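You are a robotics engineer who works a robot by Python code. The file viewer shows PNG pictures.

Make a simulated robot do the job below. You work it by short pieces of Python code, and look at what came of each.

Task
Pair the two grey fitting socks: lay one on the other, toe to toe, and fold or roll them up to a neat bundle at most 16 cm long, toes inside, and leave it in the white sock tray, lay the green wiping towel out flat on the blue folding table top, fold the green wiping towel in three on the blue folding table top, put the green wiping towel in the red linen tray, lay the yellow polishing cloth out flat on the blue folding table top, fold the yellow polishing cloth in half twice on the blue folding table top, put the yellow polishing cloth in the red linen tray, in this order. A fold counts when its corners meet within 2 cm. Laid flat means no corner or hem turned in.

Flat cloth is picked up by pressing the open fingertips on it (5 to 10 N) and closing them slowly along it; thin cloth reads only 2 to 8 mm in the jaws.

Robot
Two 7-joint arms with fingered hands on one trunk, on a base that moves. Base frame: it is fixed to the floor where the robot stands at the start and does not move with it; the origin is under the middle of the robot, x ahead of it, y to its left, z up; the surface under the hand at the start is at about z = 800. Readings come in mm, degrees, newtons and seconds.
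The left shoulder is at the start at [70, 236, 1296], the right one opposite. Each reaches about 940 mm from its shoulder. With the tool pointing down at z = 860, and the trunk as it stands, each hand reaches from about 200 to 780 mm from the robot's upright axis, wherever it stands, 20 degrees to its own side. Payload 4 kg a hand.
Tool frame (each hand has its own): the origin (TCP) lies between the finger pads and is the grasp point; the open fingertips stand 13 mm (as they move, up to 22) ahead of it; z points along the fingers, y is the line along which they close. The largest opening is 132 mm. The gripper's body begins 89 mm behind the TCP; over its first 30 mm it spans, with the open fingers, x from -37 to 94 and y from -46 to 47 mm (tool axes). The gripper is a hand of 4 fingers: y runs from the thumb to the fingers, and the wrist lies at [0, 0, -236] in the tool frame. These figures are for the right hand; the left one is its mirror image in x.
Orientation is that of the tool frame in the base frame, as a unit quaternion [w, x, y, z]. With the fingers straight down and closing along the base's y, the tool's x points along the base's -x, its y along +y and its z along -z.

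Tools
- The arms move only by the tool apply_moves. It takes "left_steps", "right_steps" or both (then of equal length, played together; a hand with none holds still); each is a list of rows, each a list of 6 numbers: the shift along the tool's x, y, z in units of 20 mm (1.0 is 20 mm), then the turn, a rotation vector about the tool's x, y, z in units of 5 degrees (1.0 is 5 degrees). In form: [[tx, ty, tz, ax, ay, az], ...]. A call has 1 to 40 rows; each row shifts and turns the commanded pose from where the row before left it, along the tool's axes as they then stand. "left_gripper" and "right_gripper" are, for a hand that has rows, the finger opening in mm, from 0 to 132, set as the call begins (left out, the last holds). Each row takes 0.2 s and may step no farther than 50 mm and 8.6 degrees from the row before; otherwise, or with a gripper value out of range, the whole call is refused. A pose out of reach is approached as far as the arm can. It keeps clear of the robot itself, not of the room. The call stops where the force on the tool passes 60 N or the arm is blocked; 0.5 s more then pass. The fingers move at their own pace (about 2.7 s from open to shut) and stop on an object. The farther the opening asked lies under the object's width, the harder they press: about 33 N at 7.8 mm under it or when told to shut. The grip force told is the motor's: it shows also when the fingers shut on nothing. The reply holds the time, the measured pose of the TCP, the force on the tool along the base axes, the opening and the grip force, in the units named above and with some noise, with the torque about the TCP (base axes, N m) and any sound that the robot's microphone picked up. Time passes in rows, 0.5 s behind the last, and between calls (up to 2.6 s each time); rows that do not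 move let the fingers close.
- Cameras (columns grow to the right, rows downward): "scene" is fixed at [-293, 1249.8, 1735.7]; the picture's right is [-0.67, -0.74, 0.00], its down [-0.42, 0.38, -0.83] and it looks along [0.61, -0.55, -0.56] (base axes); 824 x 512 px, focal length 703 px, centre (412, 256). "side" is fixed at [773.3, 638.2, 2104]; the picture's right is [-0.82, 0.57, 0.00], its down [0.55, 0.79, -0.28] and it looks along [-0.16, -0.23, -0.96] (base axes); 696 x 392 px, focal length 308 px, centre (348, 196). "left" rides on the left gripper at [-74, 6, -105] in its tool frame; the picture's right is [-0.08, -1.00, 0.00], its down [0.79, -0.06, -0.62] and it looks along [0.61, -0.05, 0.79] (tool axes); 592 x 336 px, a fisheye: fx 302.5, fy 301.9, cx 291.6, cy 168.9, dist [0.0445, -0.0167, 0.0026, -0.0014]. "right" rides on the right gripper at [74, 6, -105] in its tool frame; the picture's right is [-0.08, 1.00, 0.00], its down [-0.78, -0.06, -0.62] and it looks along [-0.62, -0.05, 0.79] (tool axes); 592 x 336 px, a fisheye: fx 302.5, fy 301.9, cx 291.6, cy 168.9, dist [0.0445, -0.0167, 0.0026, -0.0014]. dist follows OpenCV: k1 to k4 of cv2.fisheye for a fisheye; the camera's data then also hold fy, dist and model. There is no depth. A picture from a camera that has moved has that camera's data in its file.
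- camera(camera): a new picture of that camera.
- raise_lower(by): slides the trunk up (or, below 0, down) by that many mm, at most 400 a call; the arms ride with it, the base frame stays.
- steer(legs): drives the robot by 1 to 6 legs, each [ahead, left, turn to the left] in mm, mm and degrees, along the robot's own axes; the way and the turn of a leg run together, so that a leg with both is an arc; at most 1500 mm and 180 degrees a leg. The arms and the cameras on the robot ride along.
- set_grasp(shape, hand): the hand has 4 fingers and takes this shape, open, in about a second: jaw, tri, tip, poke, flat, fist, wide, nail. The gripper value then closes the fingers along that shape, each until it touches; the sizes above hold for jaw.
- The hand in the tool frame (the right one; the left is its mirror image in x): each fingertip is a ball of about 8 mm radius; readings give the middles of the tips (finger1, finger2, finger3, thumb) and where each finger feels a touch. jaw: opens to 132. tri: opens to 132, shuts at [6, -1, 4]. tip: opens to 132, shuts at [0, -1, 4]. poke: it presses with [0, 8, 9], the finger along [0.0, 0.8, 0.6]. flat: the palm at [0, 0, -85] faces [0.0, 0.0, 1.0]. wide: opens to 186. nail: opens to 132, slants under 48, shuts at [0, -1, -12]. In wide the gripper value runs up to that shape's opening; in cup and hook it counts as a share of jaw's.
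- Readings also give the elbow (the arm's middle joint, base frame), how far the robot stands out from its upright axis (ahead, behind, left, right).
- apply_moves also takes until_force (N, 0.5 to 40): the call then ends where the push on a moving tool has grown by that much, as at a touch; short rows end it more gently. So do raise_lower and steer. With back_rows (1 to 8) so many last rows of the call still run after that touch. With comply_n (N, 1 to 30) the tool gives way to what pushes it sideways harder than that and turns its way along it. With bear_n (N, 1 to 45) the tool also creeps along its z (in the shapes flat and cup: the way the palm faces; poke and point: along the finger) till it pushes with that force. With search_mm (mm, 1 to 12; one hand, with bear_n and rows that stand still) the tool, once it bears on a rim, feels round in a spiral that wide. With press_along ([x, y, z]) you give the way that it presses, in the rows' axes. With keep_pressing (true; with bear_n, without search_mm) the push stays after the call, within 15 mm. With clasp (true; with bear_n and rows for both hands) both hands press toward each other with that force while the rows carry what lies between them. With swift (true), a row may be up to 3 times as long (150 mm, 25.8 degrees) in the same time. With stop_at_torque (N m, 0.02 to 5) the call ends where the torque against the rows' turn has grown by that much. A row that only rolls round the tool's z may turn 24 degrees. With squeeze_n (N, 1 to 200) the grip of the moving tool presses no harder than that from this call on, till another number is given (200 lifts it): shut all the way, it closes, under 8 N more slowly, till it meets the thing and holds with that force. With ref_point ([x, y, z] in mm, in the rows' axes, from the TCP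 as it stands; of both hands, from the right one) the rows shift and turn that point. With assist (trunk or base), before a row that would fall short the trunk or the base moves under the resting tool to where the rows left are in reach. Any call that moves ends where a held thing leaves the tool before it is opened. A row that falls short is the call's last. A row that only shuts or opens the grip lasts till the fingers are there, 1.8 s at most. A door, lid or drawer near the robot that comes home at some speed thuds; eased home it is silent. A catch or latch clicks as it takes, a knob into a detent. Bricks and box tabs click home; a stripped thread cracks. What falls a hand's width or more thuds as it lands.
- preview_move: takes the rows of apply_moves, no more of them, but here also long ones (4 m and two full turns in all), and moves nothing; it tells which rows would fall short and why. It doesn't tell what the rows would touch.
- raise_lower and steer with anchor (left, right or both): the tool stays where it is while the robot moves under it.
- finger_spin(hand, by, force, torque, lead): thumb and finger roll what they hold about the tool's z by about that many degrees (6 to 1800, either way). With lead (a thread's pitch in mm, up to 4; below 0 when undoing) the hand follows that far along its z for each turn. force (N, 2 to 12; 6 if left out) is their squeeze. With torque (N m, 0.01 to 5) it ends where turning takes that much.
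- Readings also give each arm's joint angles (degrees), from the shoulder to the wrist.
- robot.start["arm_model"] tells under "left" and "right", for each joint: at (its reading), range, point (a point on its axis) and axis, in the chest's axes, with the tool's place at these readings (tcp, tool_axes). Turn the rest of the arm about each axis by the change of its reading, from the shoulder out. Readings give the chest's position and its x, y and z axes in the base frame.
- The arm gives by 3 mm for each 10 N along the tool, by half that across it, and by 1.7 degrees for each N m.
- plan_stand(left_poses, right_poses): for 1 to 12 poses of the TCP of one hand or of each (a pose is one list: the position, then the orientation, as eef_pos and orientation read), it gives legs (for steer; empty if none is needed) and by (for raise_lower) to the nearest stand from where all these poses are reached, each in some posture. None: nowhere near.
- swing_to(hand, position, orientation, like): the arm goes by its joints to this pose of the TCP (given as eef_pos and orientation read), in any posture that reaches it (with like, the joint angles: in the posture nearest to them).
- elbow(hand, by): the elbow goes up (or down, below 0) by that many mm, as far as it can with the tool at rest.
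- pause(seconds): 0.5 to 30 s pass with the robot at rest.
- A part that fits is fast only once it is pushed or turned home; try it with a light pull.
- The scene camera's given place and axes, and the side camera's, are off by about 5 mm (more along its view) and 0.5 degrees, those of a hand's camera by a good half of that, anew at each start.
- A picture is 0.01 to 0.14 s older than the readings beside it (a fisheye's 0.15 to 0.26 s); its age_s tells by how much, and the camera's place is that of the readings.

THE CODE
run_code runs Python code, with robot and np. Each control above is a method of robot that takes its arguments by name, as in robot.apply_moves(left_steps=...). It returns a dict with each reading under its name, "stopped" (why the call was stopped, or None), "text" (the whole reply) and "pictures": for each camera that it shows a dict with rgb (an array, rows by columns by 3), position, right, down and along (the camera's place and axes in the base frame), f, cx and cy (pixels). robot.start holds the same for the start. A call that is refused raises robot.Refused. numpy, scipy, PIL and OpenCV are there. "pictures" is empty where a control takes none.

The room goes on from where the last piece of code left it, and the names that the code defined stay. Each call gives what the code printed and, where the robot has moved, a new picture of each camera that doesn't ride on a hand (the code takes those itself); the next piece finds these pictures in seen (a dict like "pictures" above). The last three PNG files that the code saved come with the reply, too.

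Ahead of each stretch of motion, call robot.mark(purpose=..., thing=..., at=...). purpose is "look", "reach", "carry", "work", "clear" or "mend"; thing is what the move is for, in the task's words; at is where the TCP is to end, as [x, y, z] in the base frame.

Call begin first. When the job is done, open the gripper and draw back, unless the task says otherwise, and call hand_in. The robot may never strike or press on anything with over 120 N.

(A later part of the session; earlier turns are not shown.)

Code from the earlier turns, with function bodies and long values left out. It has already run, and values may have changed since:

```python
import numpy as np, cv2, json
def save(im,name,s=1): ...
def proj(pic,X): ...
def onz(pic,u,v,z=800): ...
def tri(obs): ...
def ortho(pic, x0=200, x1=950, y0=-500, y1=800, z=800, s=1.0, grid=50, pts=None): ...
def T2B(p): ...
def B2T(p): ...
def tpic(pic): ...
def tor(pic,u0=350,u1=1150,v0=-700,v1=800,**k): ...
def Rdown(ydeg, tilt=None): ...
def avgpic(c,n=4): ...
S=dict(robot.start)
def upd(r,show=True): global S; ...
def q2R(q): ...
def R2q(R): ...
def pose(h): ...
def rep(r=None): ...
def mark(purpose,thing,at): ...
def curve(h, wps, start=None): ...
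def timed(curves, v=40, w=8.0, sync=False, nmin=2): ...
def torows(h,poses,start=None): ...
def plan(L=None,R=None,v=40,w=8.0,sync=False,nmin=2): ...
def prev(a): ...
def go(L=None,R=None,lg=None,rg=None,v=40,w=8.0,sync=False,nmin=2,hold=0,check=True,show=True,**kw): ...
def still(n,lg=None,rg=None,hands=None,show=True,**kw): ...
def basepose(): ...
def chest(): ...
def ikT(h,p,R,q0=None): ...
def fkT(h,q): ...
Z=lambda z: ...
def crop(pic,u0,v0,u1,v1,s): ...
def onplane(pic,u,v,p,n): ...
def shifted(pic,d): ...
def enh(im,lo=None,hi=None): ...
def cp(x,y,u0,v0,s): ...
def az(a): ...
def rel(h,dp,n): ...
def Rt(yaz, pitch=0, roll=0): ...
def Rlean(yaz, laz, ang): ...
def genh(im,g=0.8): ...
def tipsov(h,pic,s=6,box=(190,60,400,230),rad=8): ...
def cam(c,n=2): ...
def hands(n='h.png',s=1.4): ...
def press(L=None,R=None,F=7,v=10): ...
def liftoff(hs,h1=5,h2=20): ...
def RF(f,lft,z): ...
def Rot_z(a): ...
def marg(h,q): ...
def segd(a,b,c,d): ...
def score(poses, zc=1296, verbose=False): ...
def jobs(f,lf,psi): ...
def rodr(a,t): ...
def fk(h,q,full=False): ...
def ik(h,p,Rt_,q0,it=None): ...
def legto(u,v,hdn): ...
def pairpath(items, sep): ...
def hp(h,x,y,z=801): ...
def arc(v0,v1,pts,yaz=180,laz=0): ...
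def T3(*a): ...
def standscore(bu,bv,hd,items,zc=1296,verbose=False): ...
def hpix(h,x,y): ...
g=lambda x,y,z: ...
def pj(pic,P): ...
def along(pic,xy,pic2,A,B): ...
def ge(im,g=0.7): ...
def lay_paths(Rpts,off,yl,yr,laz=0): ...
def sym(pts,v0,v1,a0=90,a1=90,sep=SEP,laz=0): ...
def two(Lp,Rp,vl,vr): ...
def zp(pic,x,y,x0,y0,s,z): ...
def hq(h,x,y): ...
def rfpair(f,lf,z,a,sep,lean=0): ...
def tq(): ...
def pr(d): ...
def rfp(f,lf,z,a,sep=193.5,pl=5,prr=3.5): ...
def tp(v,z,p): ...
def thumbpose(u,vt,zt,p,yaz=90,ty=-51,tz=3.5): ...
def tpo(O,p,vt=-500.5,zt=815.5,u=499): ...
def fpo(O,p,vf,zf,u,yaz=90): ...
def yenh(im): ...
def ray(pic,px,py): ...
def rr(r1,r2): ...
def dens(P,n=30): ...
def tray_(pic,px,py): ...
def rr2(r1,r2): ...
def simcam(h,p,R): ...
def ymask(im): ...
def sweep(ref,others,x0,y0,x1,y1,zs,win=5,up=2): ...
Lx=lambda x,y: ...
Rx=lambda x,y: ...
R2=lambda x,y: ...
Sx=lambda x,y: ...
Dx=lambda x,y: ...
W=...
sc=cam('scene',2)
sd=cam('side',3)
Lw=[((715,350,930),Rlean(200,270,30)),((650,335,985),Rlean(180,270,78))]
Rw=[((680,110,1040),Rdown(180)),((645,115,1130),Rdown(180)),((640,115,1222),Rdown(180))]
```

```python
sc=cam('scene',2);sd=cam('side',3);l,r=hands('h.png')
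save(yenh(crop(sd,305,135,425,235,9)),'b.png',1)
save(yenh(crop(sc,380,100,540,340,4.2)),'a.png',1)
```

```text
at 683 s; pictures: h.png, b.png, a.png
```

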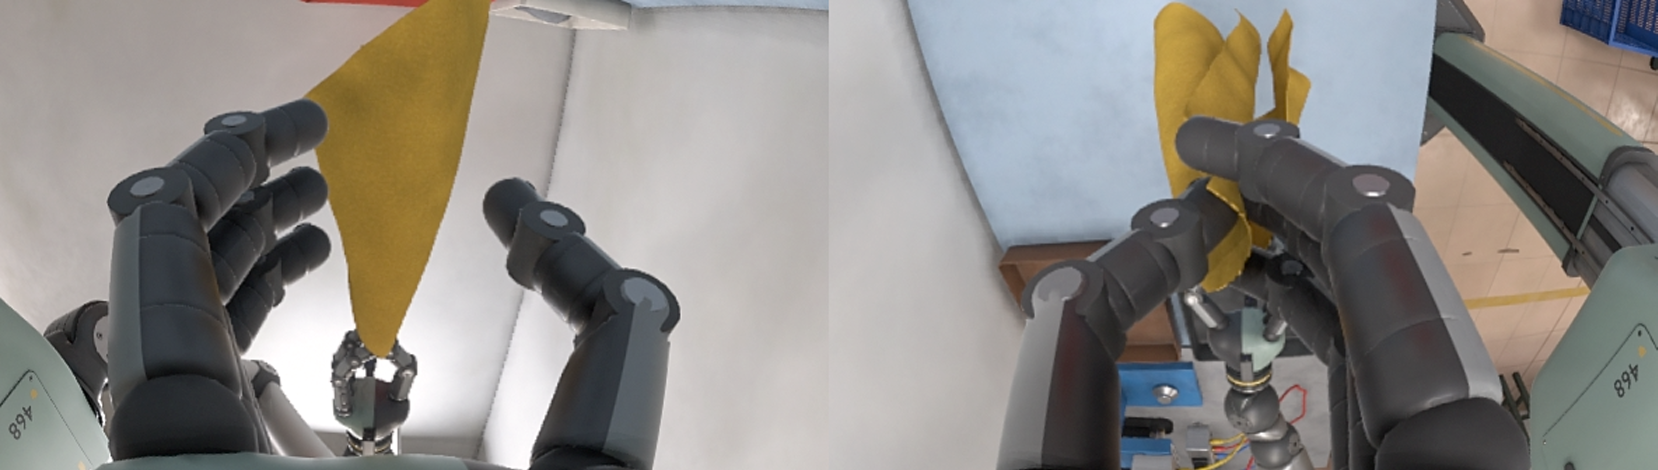

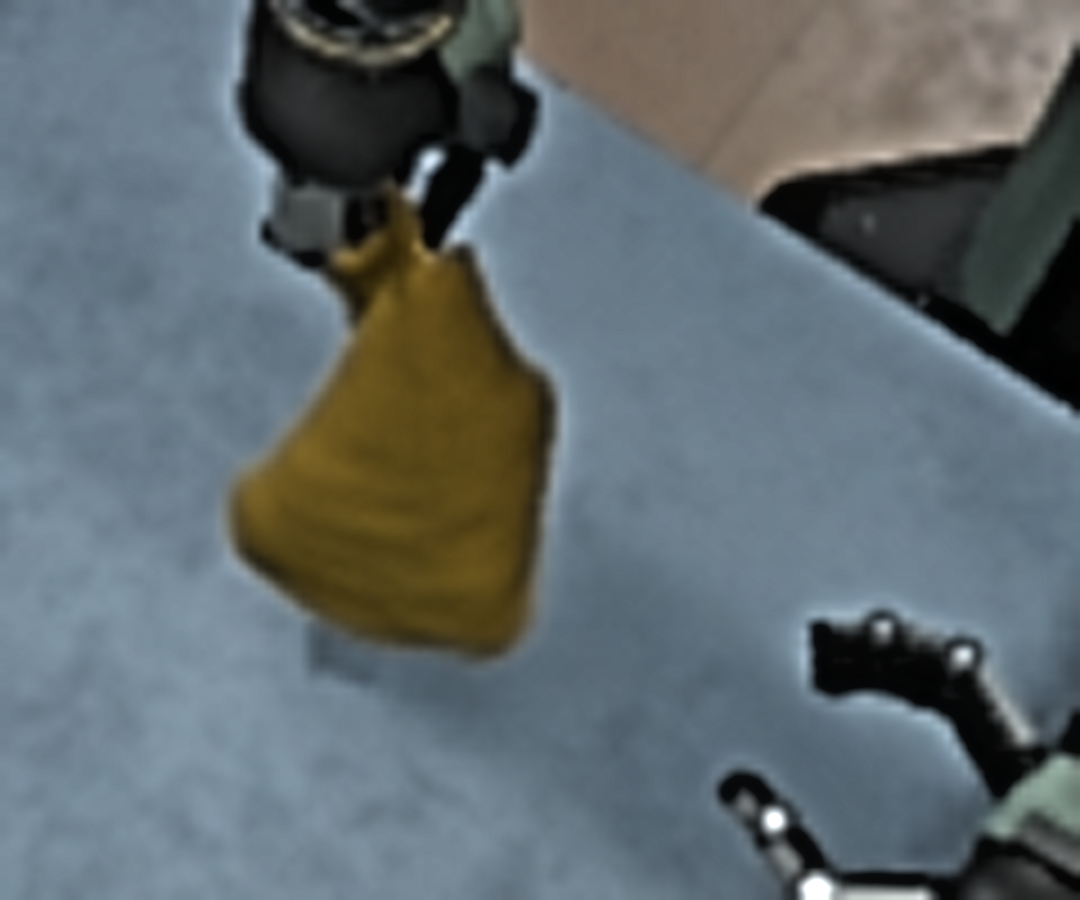

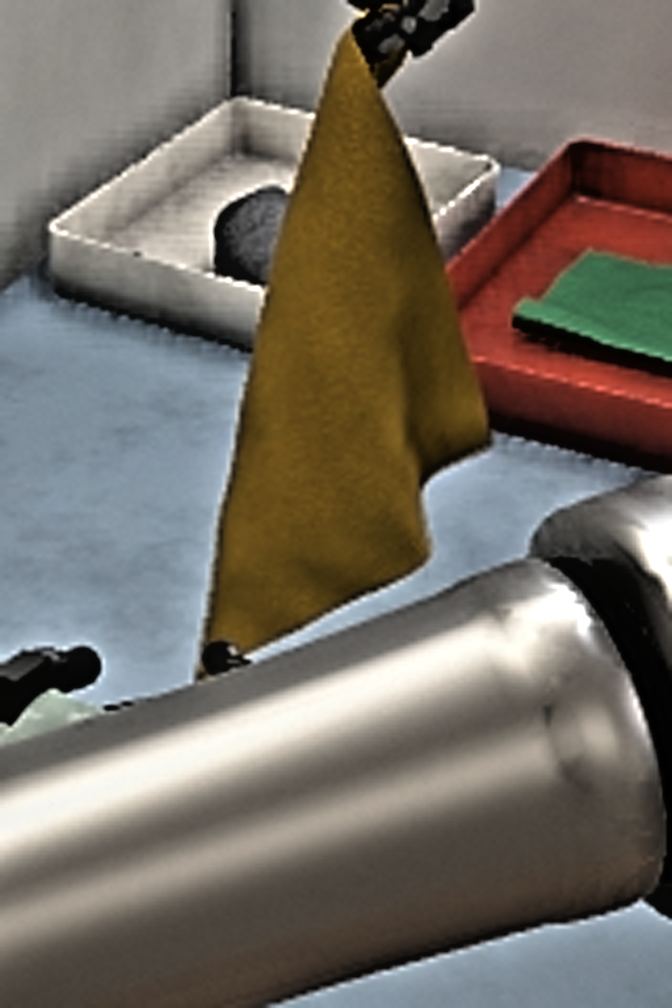

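```python
r=cam('right',4);l=cam('left',3)
save(yenh(crop(r,215,0,365,120,7.5)),'a.png',1)
save(yenh(crop(r,220,100,350,230,7.5)),'b.png',1)
Sx=lambda x,y:tray_(sc,*cp(x,y,380,100,4.2));Dx=lambda x,y:tray_(sd,*cp(x,y,305,135,9))
for nm,a in [('t1',(1238,10)),('t2',(1285,10)),('f',(1310,82)),('lobe',(1170,3))]:
    for b in [(492,440),(425,483),(430,562)]: print(nm,b,rr2(tray_(*hq('r',*a)),Sx(*b)))
    for b in [(465,250),(548,378),(235,500),(500,655)]: print(nm,'side',b,rr2(tray_(*hq('r',*a)),Dx(*b)))
```

```text
t1 (492, 440) (array([615.6,  79.2, 995.1]), 48.1)
t1 (425, 483) (array([630.3,  87.5, 967.9]), 17.9)
t1 (430, 562) (array([627.2,  92.2, 924.9]), 25.7)
t1 side (465, 250) (array([ 614.4,   99.7, 1077.5]), 66.3)
t1 side (548, 378) (array([608.6, 127.4, 958. ]), 92.8)
t1 side (235, 500) (array([664. ,  84.4, 899.2]), 57.8)
t1 side (500, 655) (array([626.5, 158.9, 591.8]), 47.5)
t2 (492, 440) (array([ 596.3,   85.3, 1000.1]), 16.0)
t2 (425, 483) (array([609.1,  94.7, 976.2]), 16.4)
t2 (430, 562) (array([603.5, 100. , 934.2]), 12.8)
t2 side (465, 250) (array([ 588. ,   98.4, 1018.2]), 42.8)
t2 side (548, 378) (array([566.6, 127.7, 852.2]), 58.6)
t2 side (235, 500) (array([642.2,  85.1, 906. ]), 99.2)
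t2 side (500, 655) (array([562.2, 163.1, 435.4]), 24.9)
f (492, 440) (array([ 580.7,  133.7, 1029.3]), 19.9)
f (425, 483) (array([ 591.9,  146. , 1008.2]), 10.8)
f (430, 562) (array([584.6, 156.9, 971.9]), 6.8)
f side (465, 250) (array([ 594.4,  122.3, 1079.7]), 6.5)
f side (548, 378) (array([578. , 160.9, 957.3]), 2.9)
f side (235, 500) (array([ 660.2,  113. , 1068. ]), 128.6)
f side (500, 655) (array([602.8, 204. , 785.1]), 98.7)
lobe (492, 440) (array([643.6,  64.8, 991.3]), 92.8)
lobe (425, 483) (array([662. ,  71. , 959.3]), 66.2)
lobe (430, 562) (array([662.4,  74.1, 915.3]), 80.0)
lobe side (465, 250) (array([ 639.4,   99.1, 1148. ]), 91.6)
lobe side (548, 378) (array([ 645.5,  124.1, 1074.9]), 127.4)
lobe side (235, 500) (array([697.7,  80.7, 944.5]), 2.6)
lobe side (500, 655) (array([688.9, 147.7, 815.9]), 119.8)
at 685 s; pictures: a.png, b.png
```

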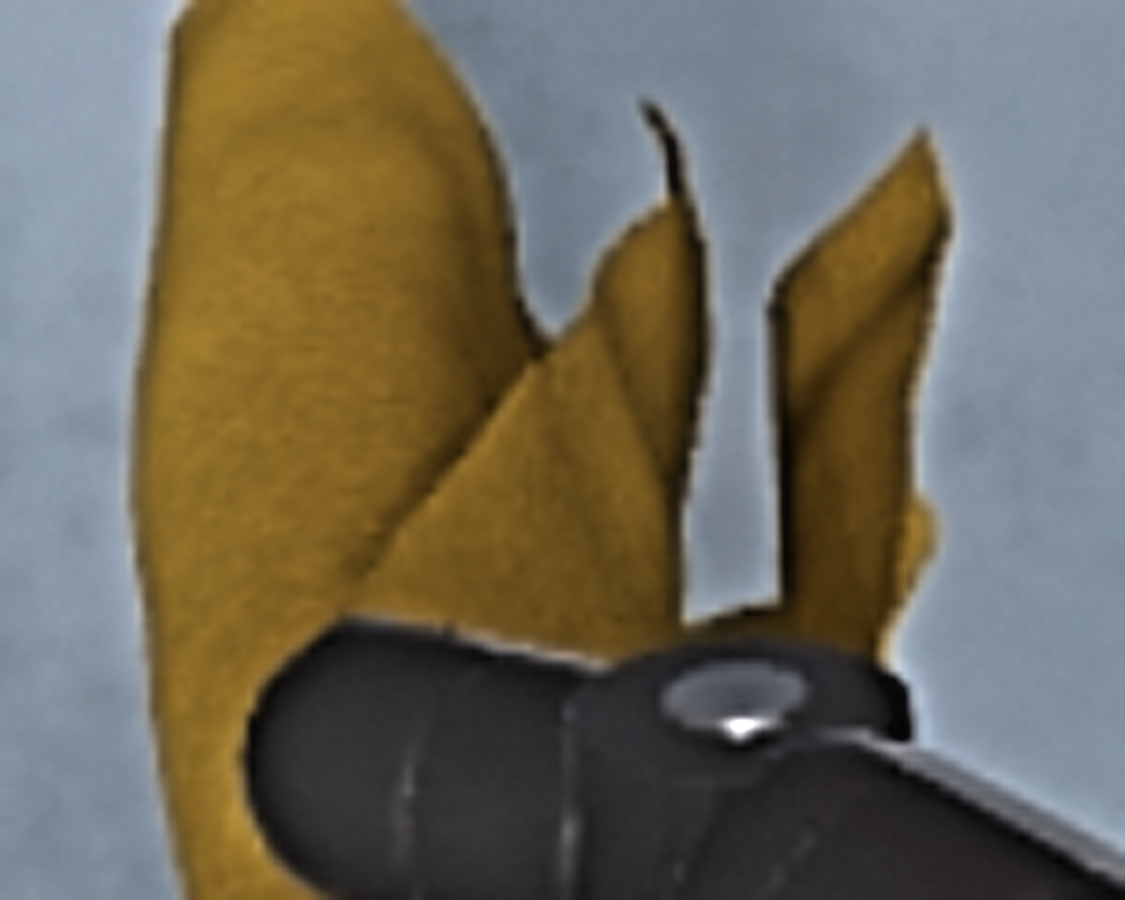

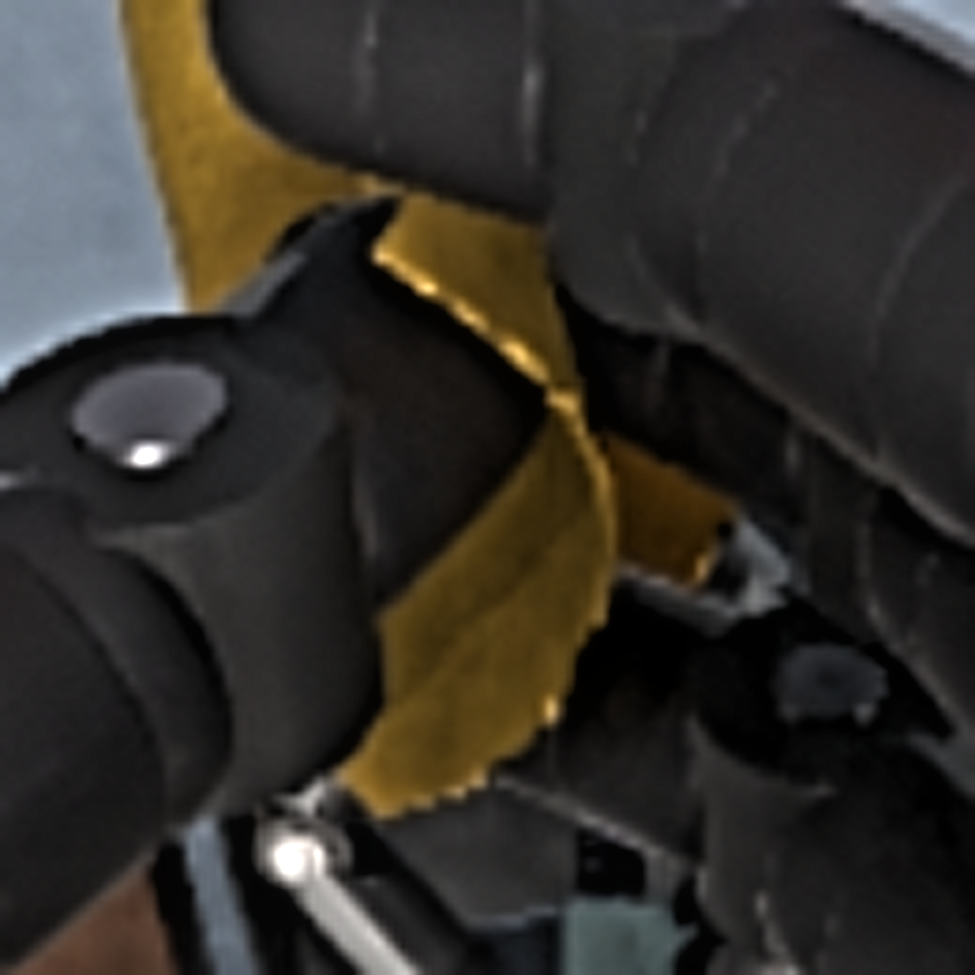

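```python
Rw=[((655,115,1222),Rdown(125)),((675,118,1222),Rdown(70)),((690,120,1222),Rdown(18))]
Lw=[((672,268,990),Rlean(208,298,84))]
print(prev(plan(L=Lw,R=Rw,v=20,w=7)))
go(L=Lw,R=Rw,v=20,w=7,lg=40,hold=3)
```

```text
True
t 690.9 stopped: None
   > left_mean force: [-0.03, -0.08, 0.22]
   > right_mean force: [-0.09, 0.18, -0.53]
   > left joints allow a turn about the tool's z of: [140.0, -220.0]
   > right joints allow a turn about the tool's z of: [40.0, -310.0]
   > stops so far: 1, the hardest at 92 N
  left [670.7 268.8 989.1] yaz 208.2 z [ 0.47 -0.88 -0.1 ] F [0.1 0.2 0.8] open 38.5 grip 0.0 q [63, 41, -116, 118, 34, -11, -38]
  right [ 692.4  121.5 1221.1] yaz 18.0 z [ 0.  0. -1.] F [-0.   0.9 -0.3] open 0.0 grip 11.2 q [149, 33, -130, 105, -76, 44, 131]
at 691 s; pictures: scene, side
```

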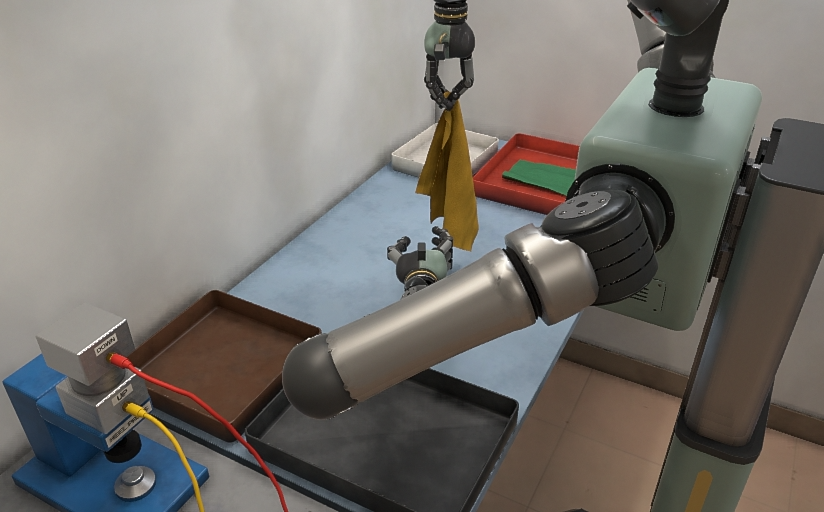

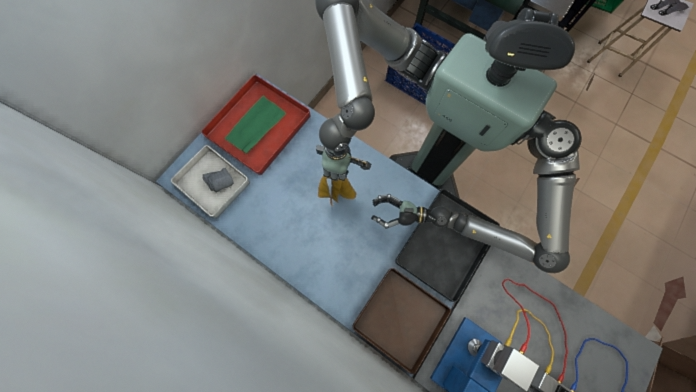

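```python
sc=cam('scene',2);sd=cam('side',3);l,r=hands('h.png')
save(yenh(crop(sd,305,165,405,245,11)),'b.png',1)
save(yenh(crop(l,200,0,400,260,4)),'a.png',1)
```

```text
at 693 s; pictures: h.png, b.png, a.png
```

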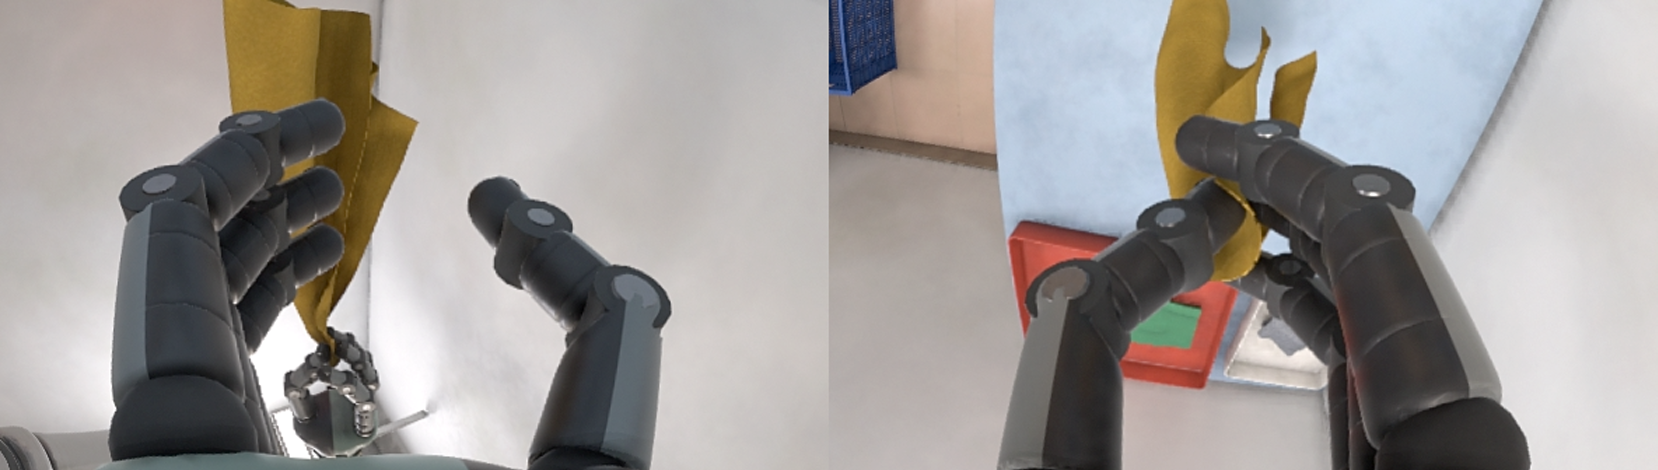

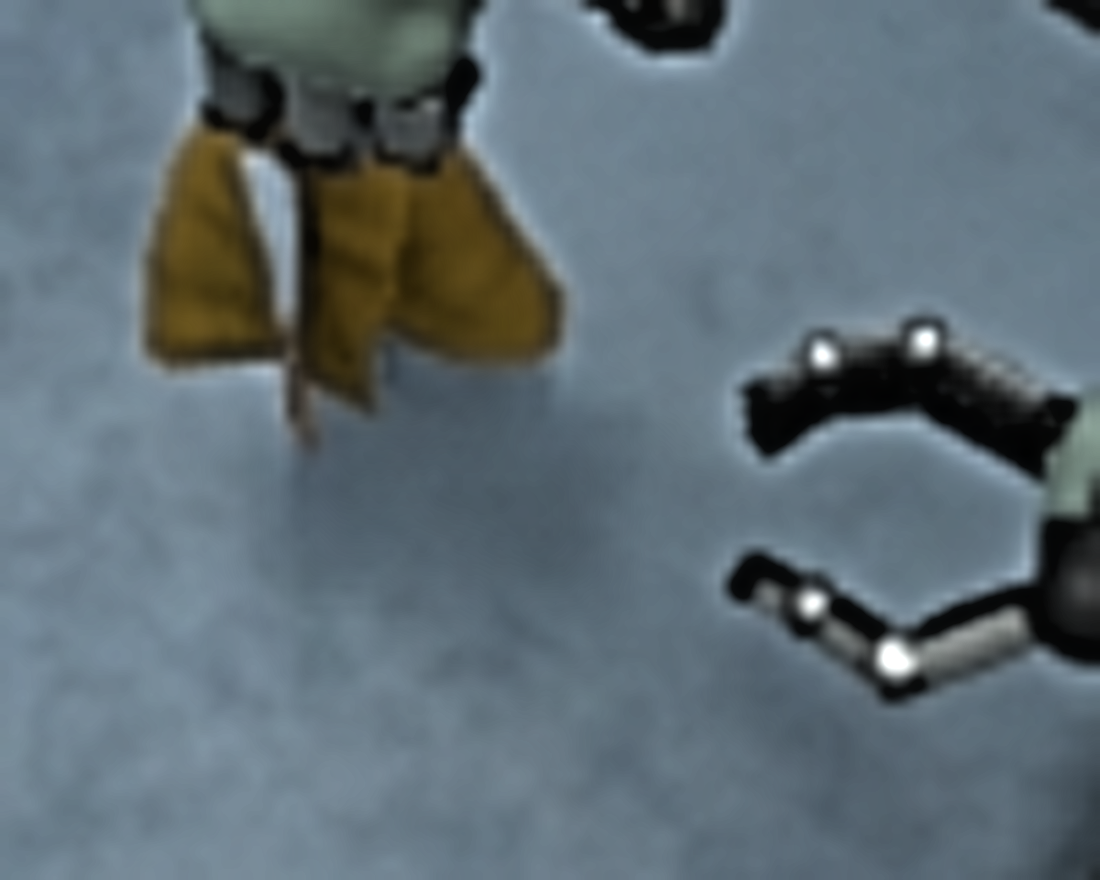

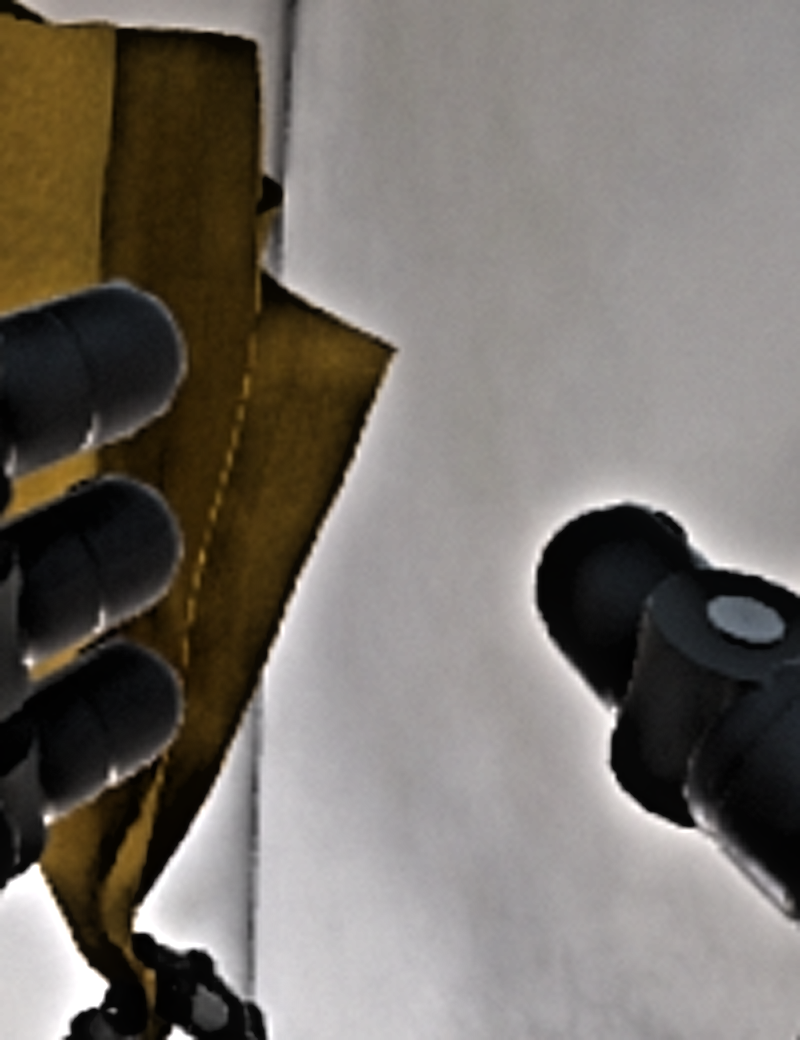

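```python
Lx=lambda x,y:tray_(l,*cp(x,y,200,0,4));Dx=lambda x,y:tray_(sd,*cp(x,y,305,165,11));Hr=lambda x,y:tray_(*hq('r',x,y))
for a in [(396,350),(256,42),(275,190)]:
    for b in [(1316,50),(1262,27),(1277,70)]: print(a,b,rr2(Lx(*a),Hr(*b)))
    for b in [(312,452),(372,410),(150,358)]: print(a,'side',b,rr2(Lx(*a),Dx(*b)))
print(rr2(Lx(396,350),tray_(sc,416.5,192.5)))
save(yenh(crop(sc,400,85,500,260,6)),'a.png',1)
save(yenh(crop(r,225,0,365,120,7.5)),'b.png',1)
```

```text
(396, 350) (1316, 50) (array([ 752.4,  137.4, 1008.2]), 3.7)
(396, 350) (1262, 27) (array([ 723.9,  151.3, 1000.4]), 38.0)
(396, 350) (1277, 70) (array([ 741.9,  123.1, 1010.3]), 36.4)
(396, 350) side (312, 452) (array([ 755.6,  136.2, 1009.1]), 0.7)
(396, 350) side (372, 410) (array([ 739.3,  147.5, 1006. ]), 16.1)
(396, 350) side (150, 358) (array([ 774.8,   83.1, 1028.8]), 22.2)
(256, 42) (1316, 50) (array([746.8, 117.5, 944.3]), 40.6)
(256, 42) (1262, 27) (array([715.6, 133. , 940. ]), 4.5)
(256, 42) (1277, 70) (array([735.8,  96.2, 942.2]), 3.0)
(256, 42) side (312, 452) (array([734.4, 119.1, 938.8]), 19.3)
(256, 42) side (372, 410) (array([718.8, 131.7, 940.2]), 0.2)
(256, 42) side (150, 358) (array([750.6,  57. , 944.2]), 1.3)
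(275, 190) (1316, 50) (array([744.4, 124.6, 976.3]), 30.1)
(275, 190) (1262, 27) (array([715.5, 139. , 969.9]), 10.6)
(275, 190) (1277, 70) (array([733.9, 106.2, 976.2]), 4.7)
(275, 190) side (312, 452) (array([739.2, 124.9, 971.3]), 21.3)
(275, 190) side (372, 410) (array([723.7, 136.7, 970.6]), 2.5)
(275, 190) side (150, 358) (array([756. ,  66.1, 983.7]), 1.8)
(array([ 753.8,  133. , 1010. ]), 5.8)
at 693 s; pictures: a.png, b.png
```

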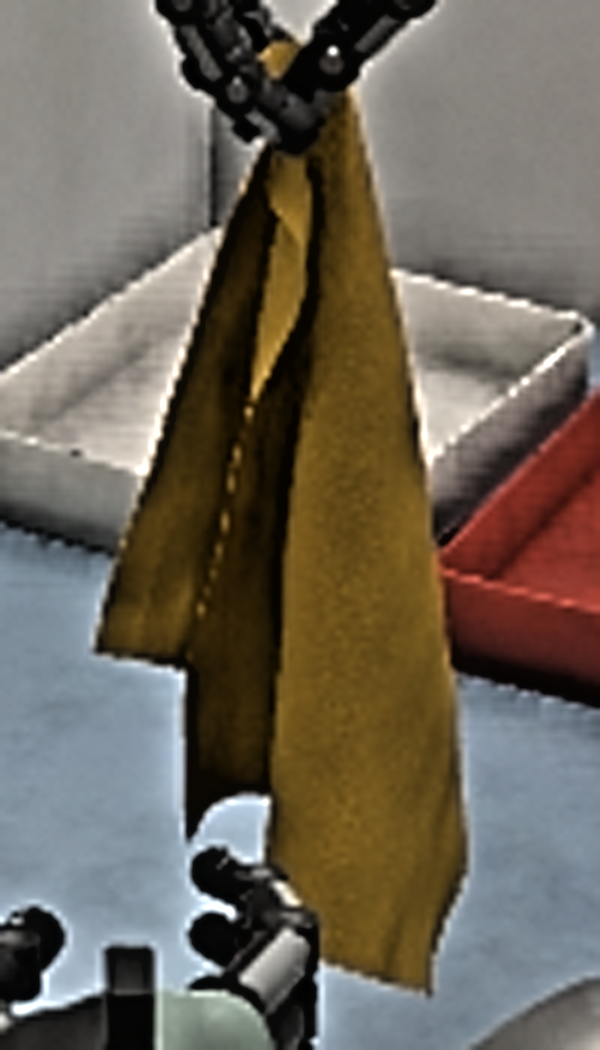

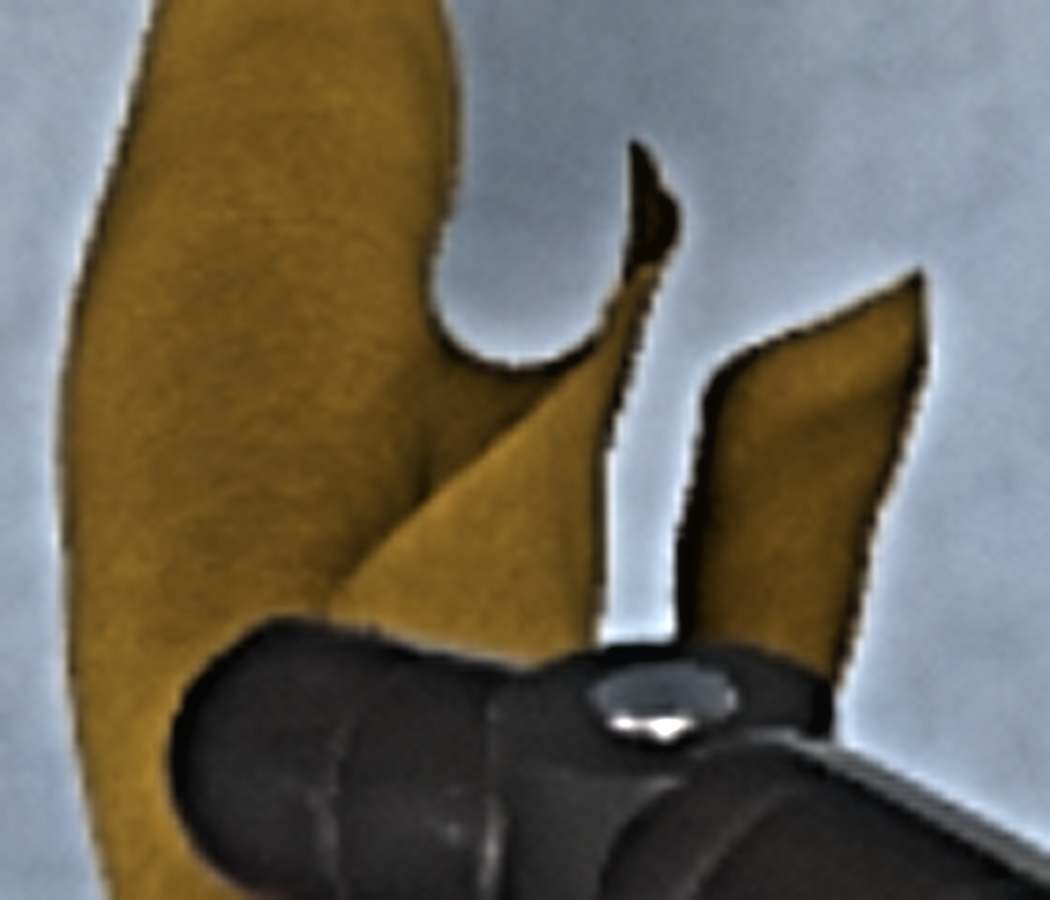

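```python
Rx=lambda x,y:tray_(r,*cp(x,y,225,0,7.5));Sx=lambda x,y:tray_(sc,*cp(x,y,400,85,6))
Ld=[Lx(x,y) for x,y in dens([(396,350),(330,315),(265,272),(230,250)])]
for x,y in [(920,270),(860,305),(790,335),(725,362)]:
    o=[rr2(Rx(x,y),q) for q in Ld];k=int(np.argmin([e[1] for e in o]));print('bottom',(x,y),o[k],k)
Ld=[Lx(x,y) for x,y in dens([(396,350),(350,455),(300,580),(250,710),(135,910)])]
for x,y in [(920,270),(928,350),(900,450),(865,560),(835,690)]:
    o=[rr2(Rx(x,y),q) for q in Ld];k=int(np.argmin([e[1] for e in o]));print('hem',(x,y),o[k],k)
for x,y in [(97,652),(120,560),(160,440),(200,320),(260,160)]:
    o=[rr2(Sx(x,y),q) for q in Ld];k=int(np.argmin([e[1] for e in o]));print('hem s',(x,y),o[k],k)
```

```text
bottom (920, 270) (array([ 750.5,  135.9, 1006.6]), 0.0) 8
bottom (860, 305) (array([ 744.6,  128.1, 1003.6]), 0.3) 25
bottom (790, 335) (array([737. , 119.9, 998.6]), 0.3) 45
bottom (725, 362) (array([729.7, 112.1, 993.4]), 0.1) 68
hem (920, 270) (array([ 746. ,  139.4, 1026.1]), 0.1) 22
hem (928, 350) (array([ 747.9,  131.2, 1036.6]), 0.1) 30
hem (900, 450) (array([ 740.5,  125.3, 1068.8]), 0.0) 57
hem (865, 560) (array([ 733. ,  120.5, 1099.6]), 0.0) 80
hem (835, 690) (array([ 728.2,  114.1, 1123.3]), 0.4) 93
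hem s (97, 652) (array([ 746.5,  144.3, 1015.9]), 0.1) 12
hem s (120, 560) (array([ 744.6,  130.9, 1046.1]), 0.1) 39
hem s (160, 440) (array([ 732.9,  124.5, 1091.9]), 0.0) 76
hem s (200, 320) (array([ 724.5,  112. , 1133. ]), 0.4) 97
hem s (260, 160) (array([ 715.2,   88.9, 1183.3]), 0.5) 111
at 693 s; pictures: none, as the robot has not moved
```

```python
go(L=[((703,240,1045),Rlean(190,280,72))],R=[((690,120,1222),Rdown(73))],v=12,w=5,lg=36,hold=3)
```

```text
t 696.5 stopped: None
   > left_mean force: [0.28, 0.05, -0.02]
   > right_mean force: [0.18, -0.2, -0.1]
   > left joints allow a turn about the tool's z of: [170.0, -200.0]
   > right joints allow a turn about the tool's z of: [90.0, -250.0]
   > stops so far: 1, the hardest at 92 N
  left [ 703.9  240.  1043.8] yaz 190.1 z [ 0.17 -0.94 -0.31] F [ 0.4  0.3 -0.7] open 35.2 grip 0.0 q [86, 38, -113, 112, 4, 2, -14]
  right [ 689.4  120.2 1222.2] yaz 72.6 z [ 0. -0. -1.] F [-1.2 -0.3 -0.3] open 0.0 grip 11.1 q [153, 31, -136, 106, -70, 46, 78]
at 697 s; pictures: scene, side
```

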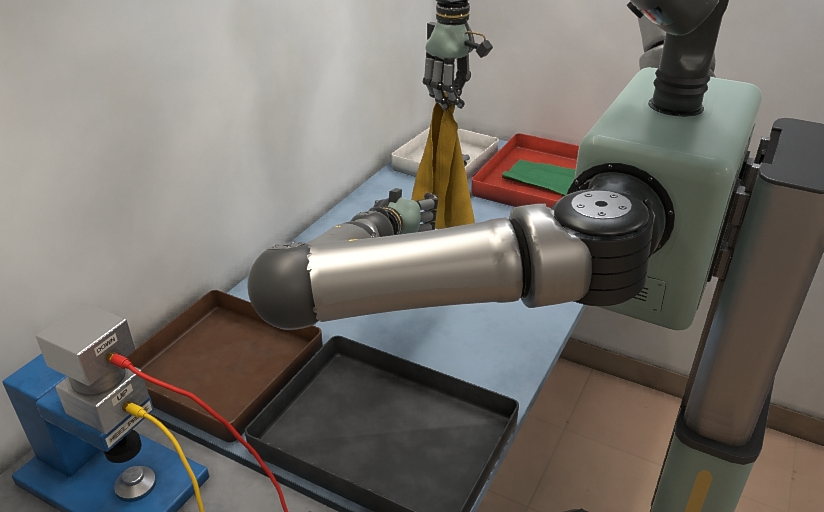

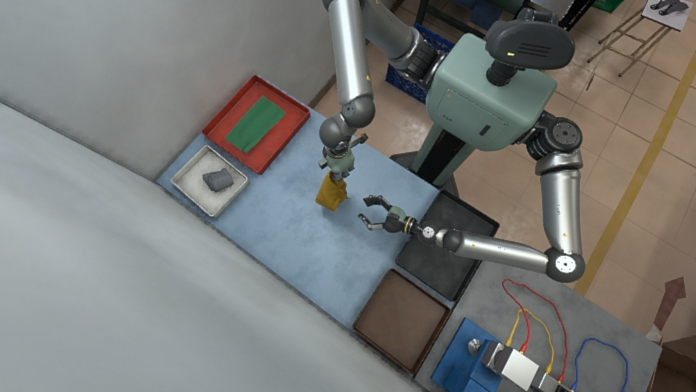

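```python
sc=cam('scene',2);sd=cam('side',3);l,r=hands('h.png')
save(yenh(crop(sd,305,165,405,245,11)),'b.png',1)
save(yenh(crop(l,200,0,400,260,4)),'a.png',1)
```

```text
at 698 s; pictures: h.png, b.png, a.png
```

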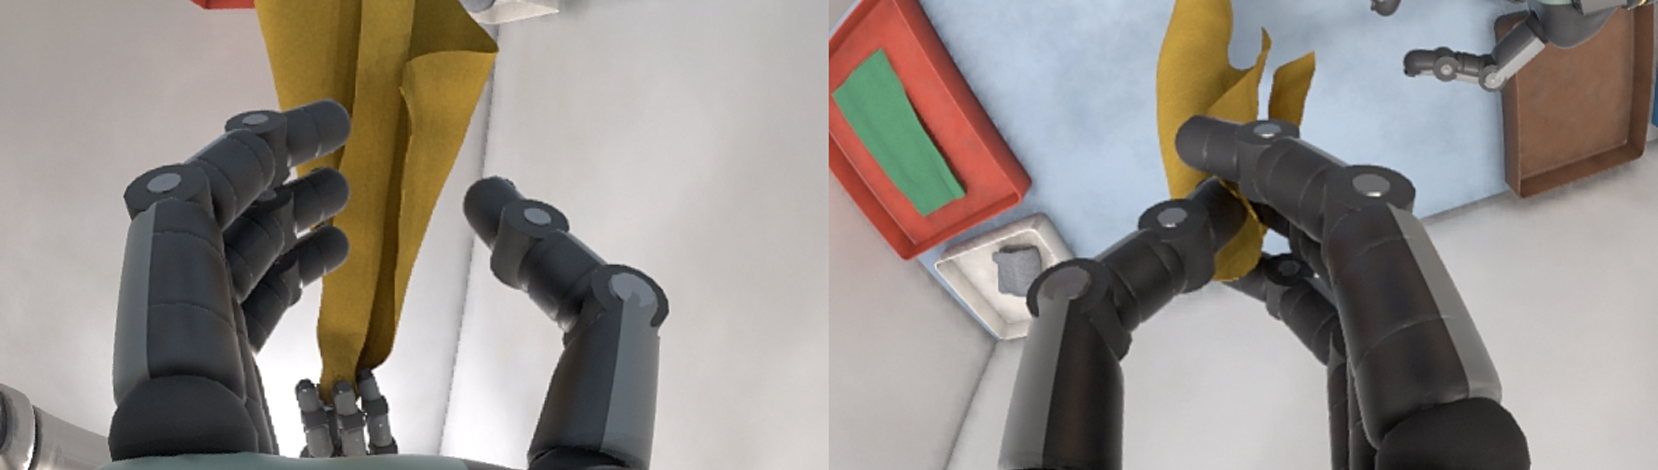

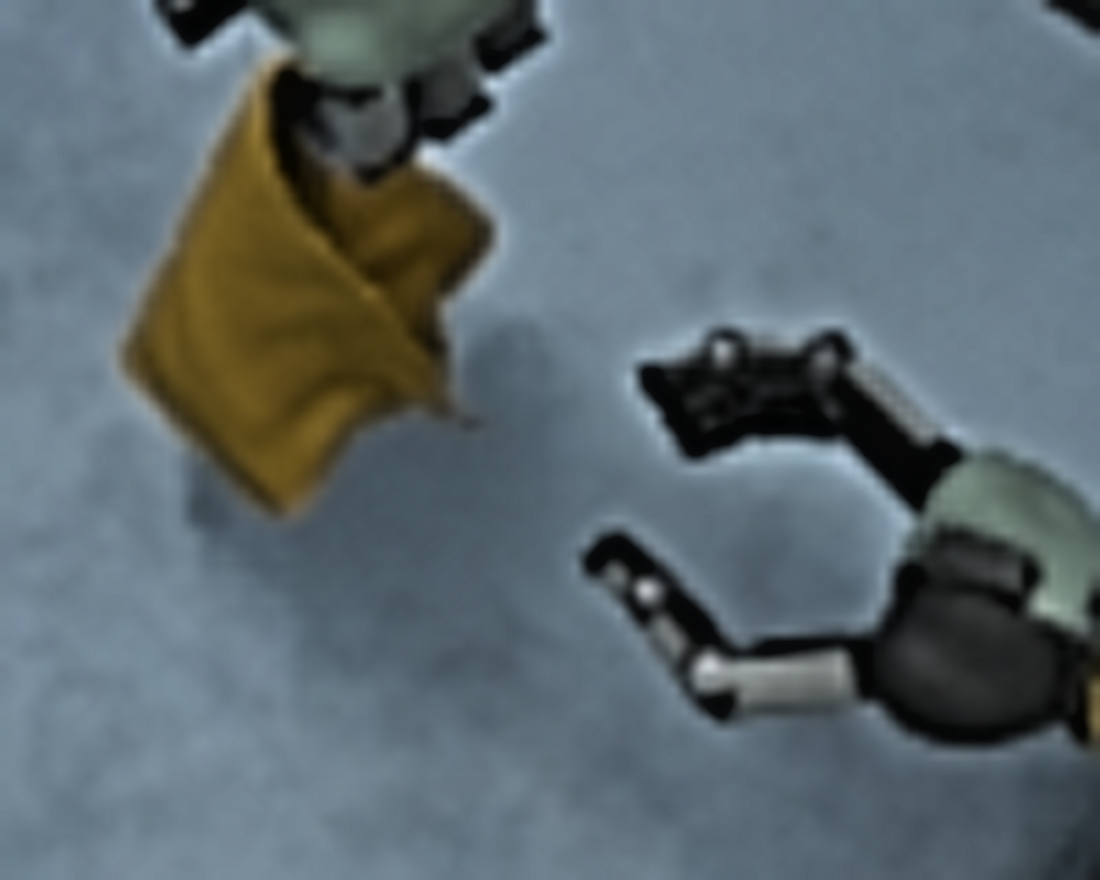

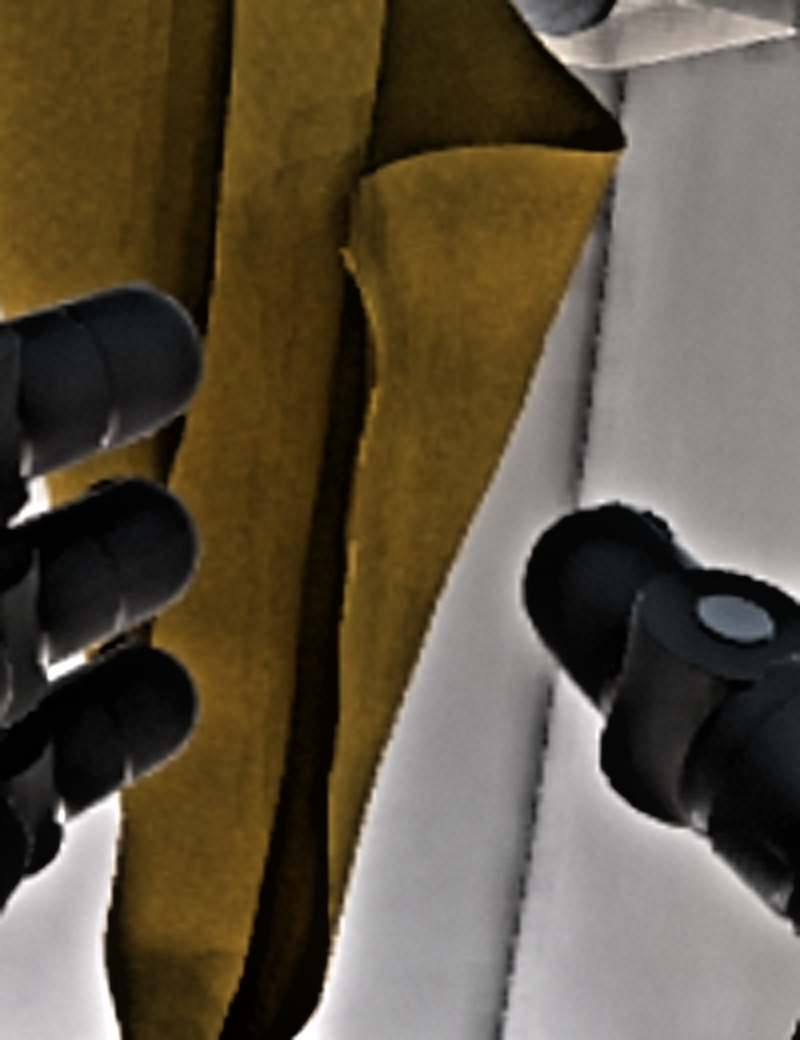

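```python
Lx=lambda x,y:tray_(l,*cp(x,y,200,0,4));Dx=lambda x,y:tray_(sd,*cp(x,y,305,165,11))
b1=rr2(Lx(345,250),tray_(*hq('r',1314,52)));b2=rr2(Lx(345,250),Dx(480,424));print(b1,b2)
B=(b1[0]+b2[0])/2;l_prev=l
R=Rlean(190,280,72)
tgt=B+(15-4.5)*R[:,2]+15*R[:,0]*np.sign(R[2,0])-1*R[:,1];print(tgt)
go(L=[(tgt,R)],v=12,lg=26,show=False)
l=cam('left',1);r=cam('right',1);rep()
save(yenh(crop(l,210,40,390,240,5)),'a.png',1)
save(yenh(crop(r,270,0,420,120,7)),'b.png',1)
```

```text
(array([ 714.1,  173.2, 1009.2]), 0.4) (array([ 714.4,  176.2, 1008.9]), 2.2)
[ 717.77377825  160.47443098 1020.0711693 ]
  left [ 715.6  161.  1021.5] yaz 189.9 z [ 0.16 -0.94 -0.31] F [-0.2 -0.2  0.3] open 25.7 grip 0.1 q [82, 25, -111, 102, 5, -1, -13]
  right [ 689.1  119.6 1221.5] yaz 72.6 z [ 0. -0. -1.] F [ 0.3  1.4 -0.5] open 0.0 grip 10.7 q [153, 31, -136, 106, -70, 46, 78]
at 701 s; pictures: scene, side, a.png, b.png
```

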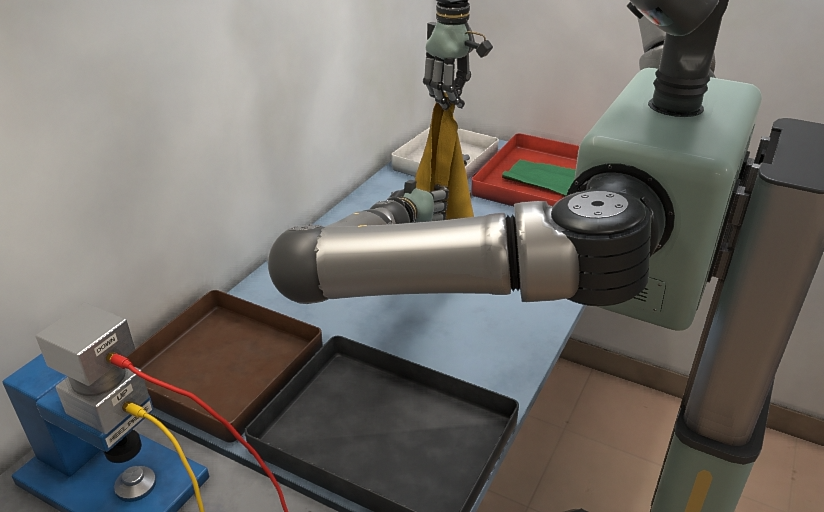

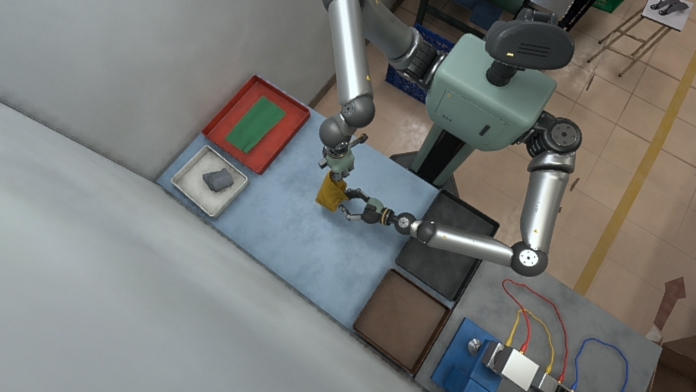

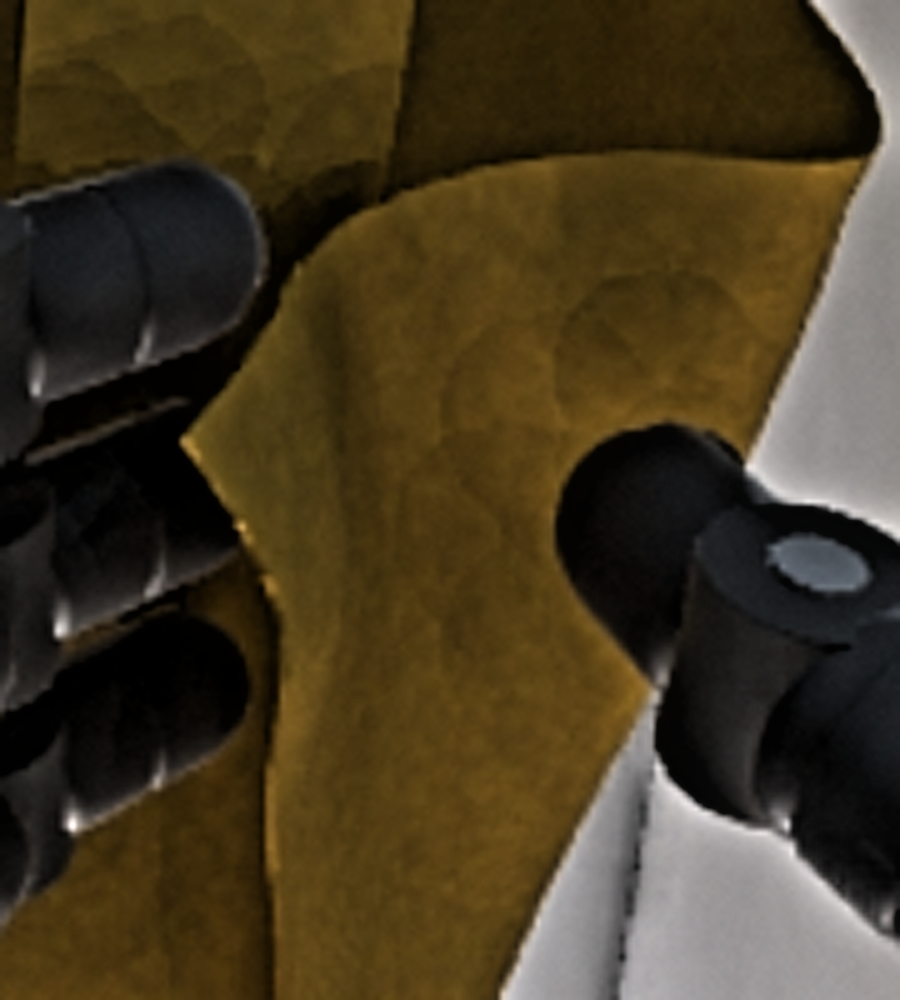

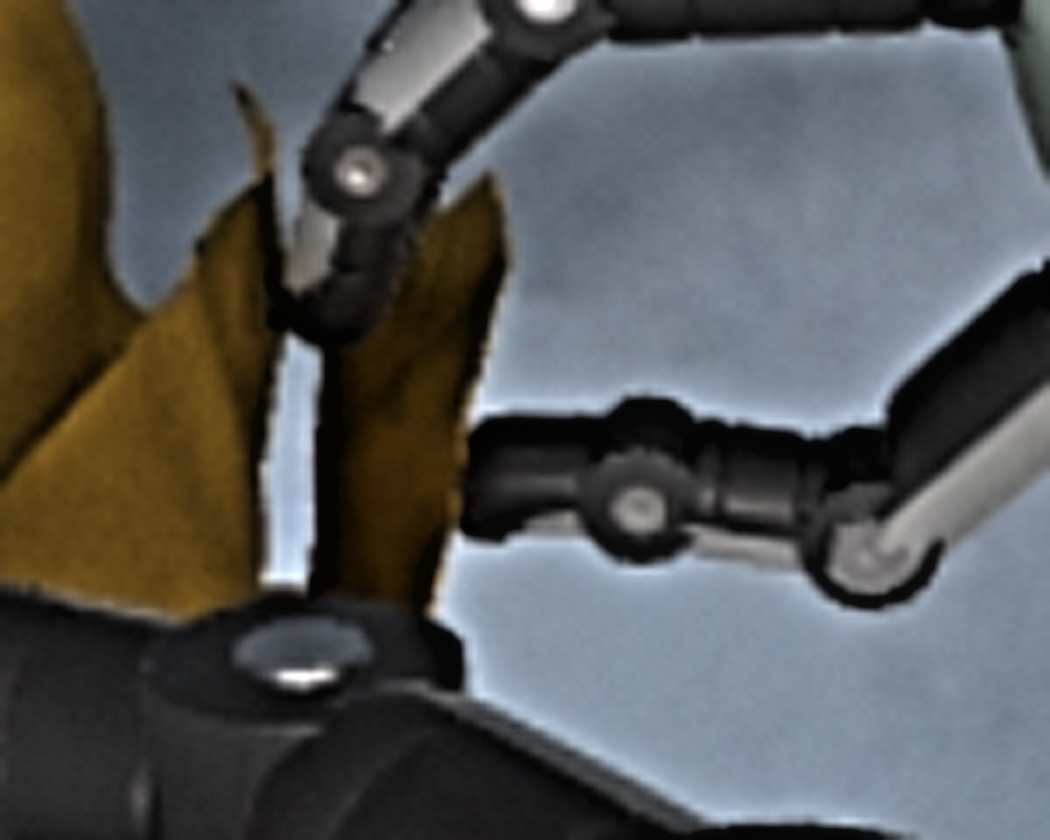

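```python
B2=rr2(tray_(l,*cp(183,440,210,40,5)),tray_(r,*cp(492,172,270,0,7)))
p,R=pose('left');d=R.T@(B2[0]-p);print(B2,d.round(1))
if -22<d[0]<-8 and -16<d[2]<-4:
    still(7,lg=0,squeeze_n=11)
    l=cam('left',1);r=cam('right',1)
    save(yenh(crop(l,210,40,390,240,5)),'a.png',1)
    save(yenh(crop(r,240,0,420,220,4.5)),'b.png',1)
```

```text
(array([ 698.5,  170.5, 1010.9]), 0.4) [-13.9  15.3  -8.4]
t 703.2 stopped: None
   > left_mean force: [-0.04, -0.12, 0.13]
   > right_mean force: [-0.03, 0.2, -0.13]
   > left joints allow a turn about the tool's z of: [180.0, -230.0]
   > stops so far: 1, the hardest at 92 N
  left [ 716.4  160.5 1021.6] yaz 190.1 z [ 0.17 -0.94 -0.31] F [-0.1  0.   0.2] open 0.0 grip 10.6 q [82, 25, -111, 102, 4, -1, -13]
  right [ 689.1  119.6 1221.4] yaz 72.6 z [ 0. -0. -1.] F [-0.6 -0.3  0.2] open 0.0 grip 10.8 q [153, 31, -136, 106, -70, 46, 78]
at 704 s; pictures: scene, side, a.png, b.png
```

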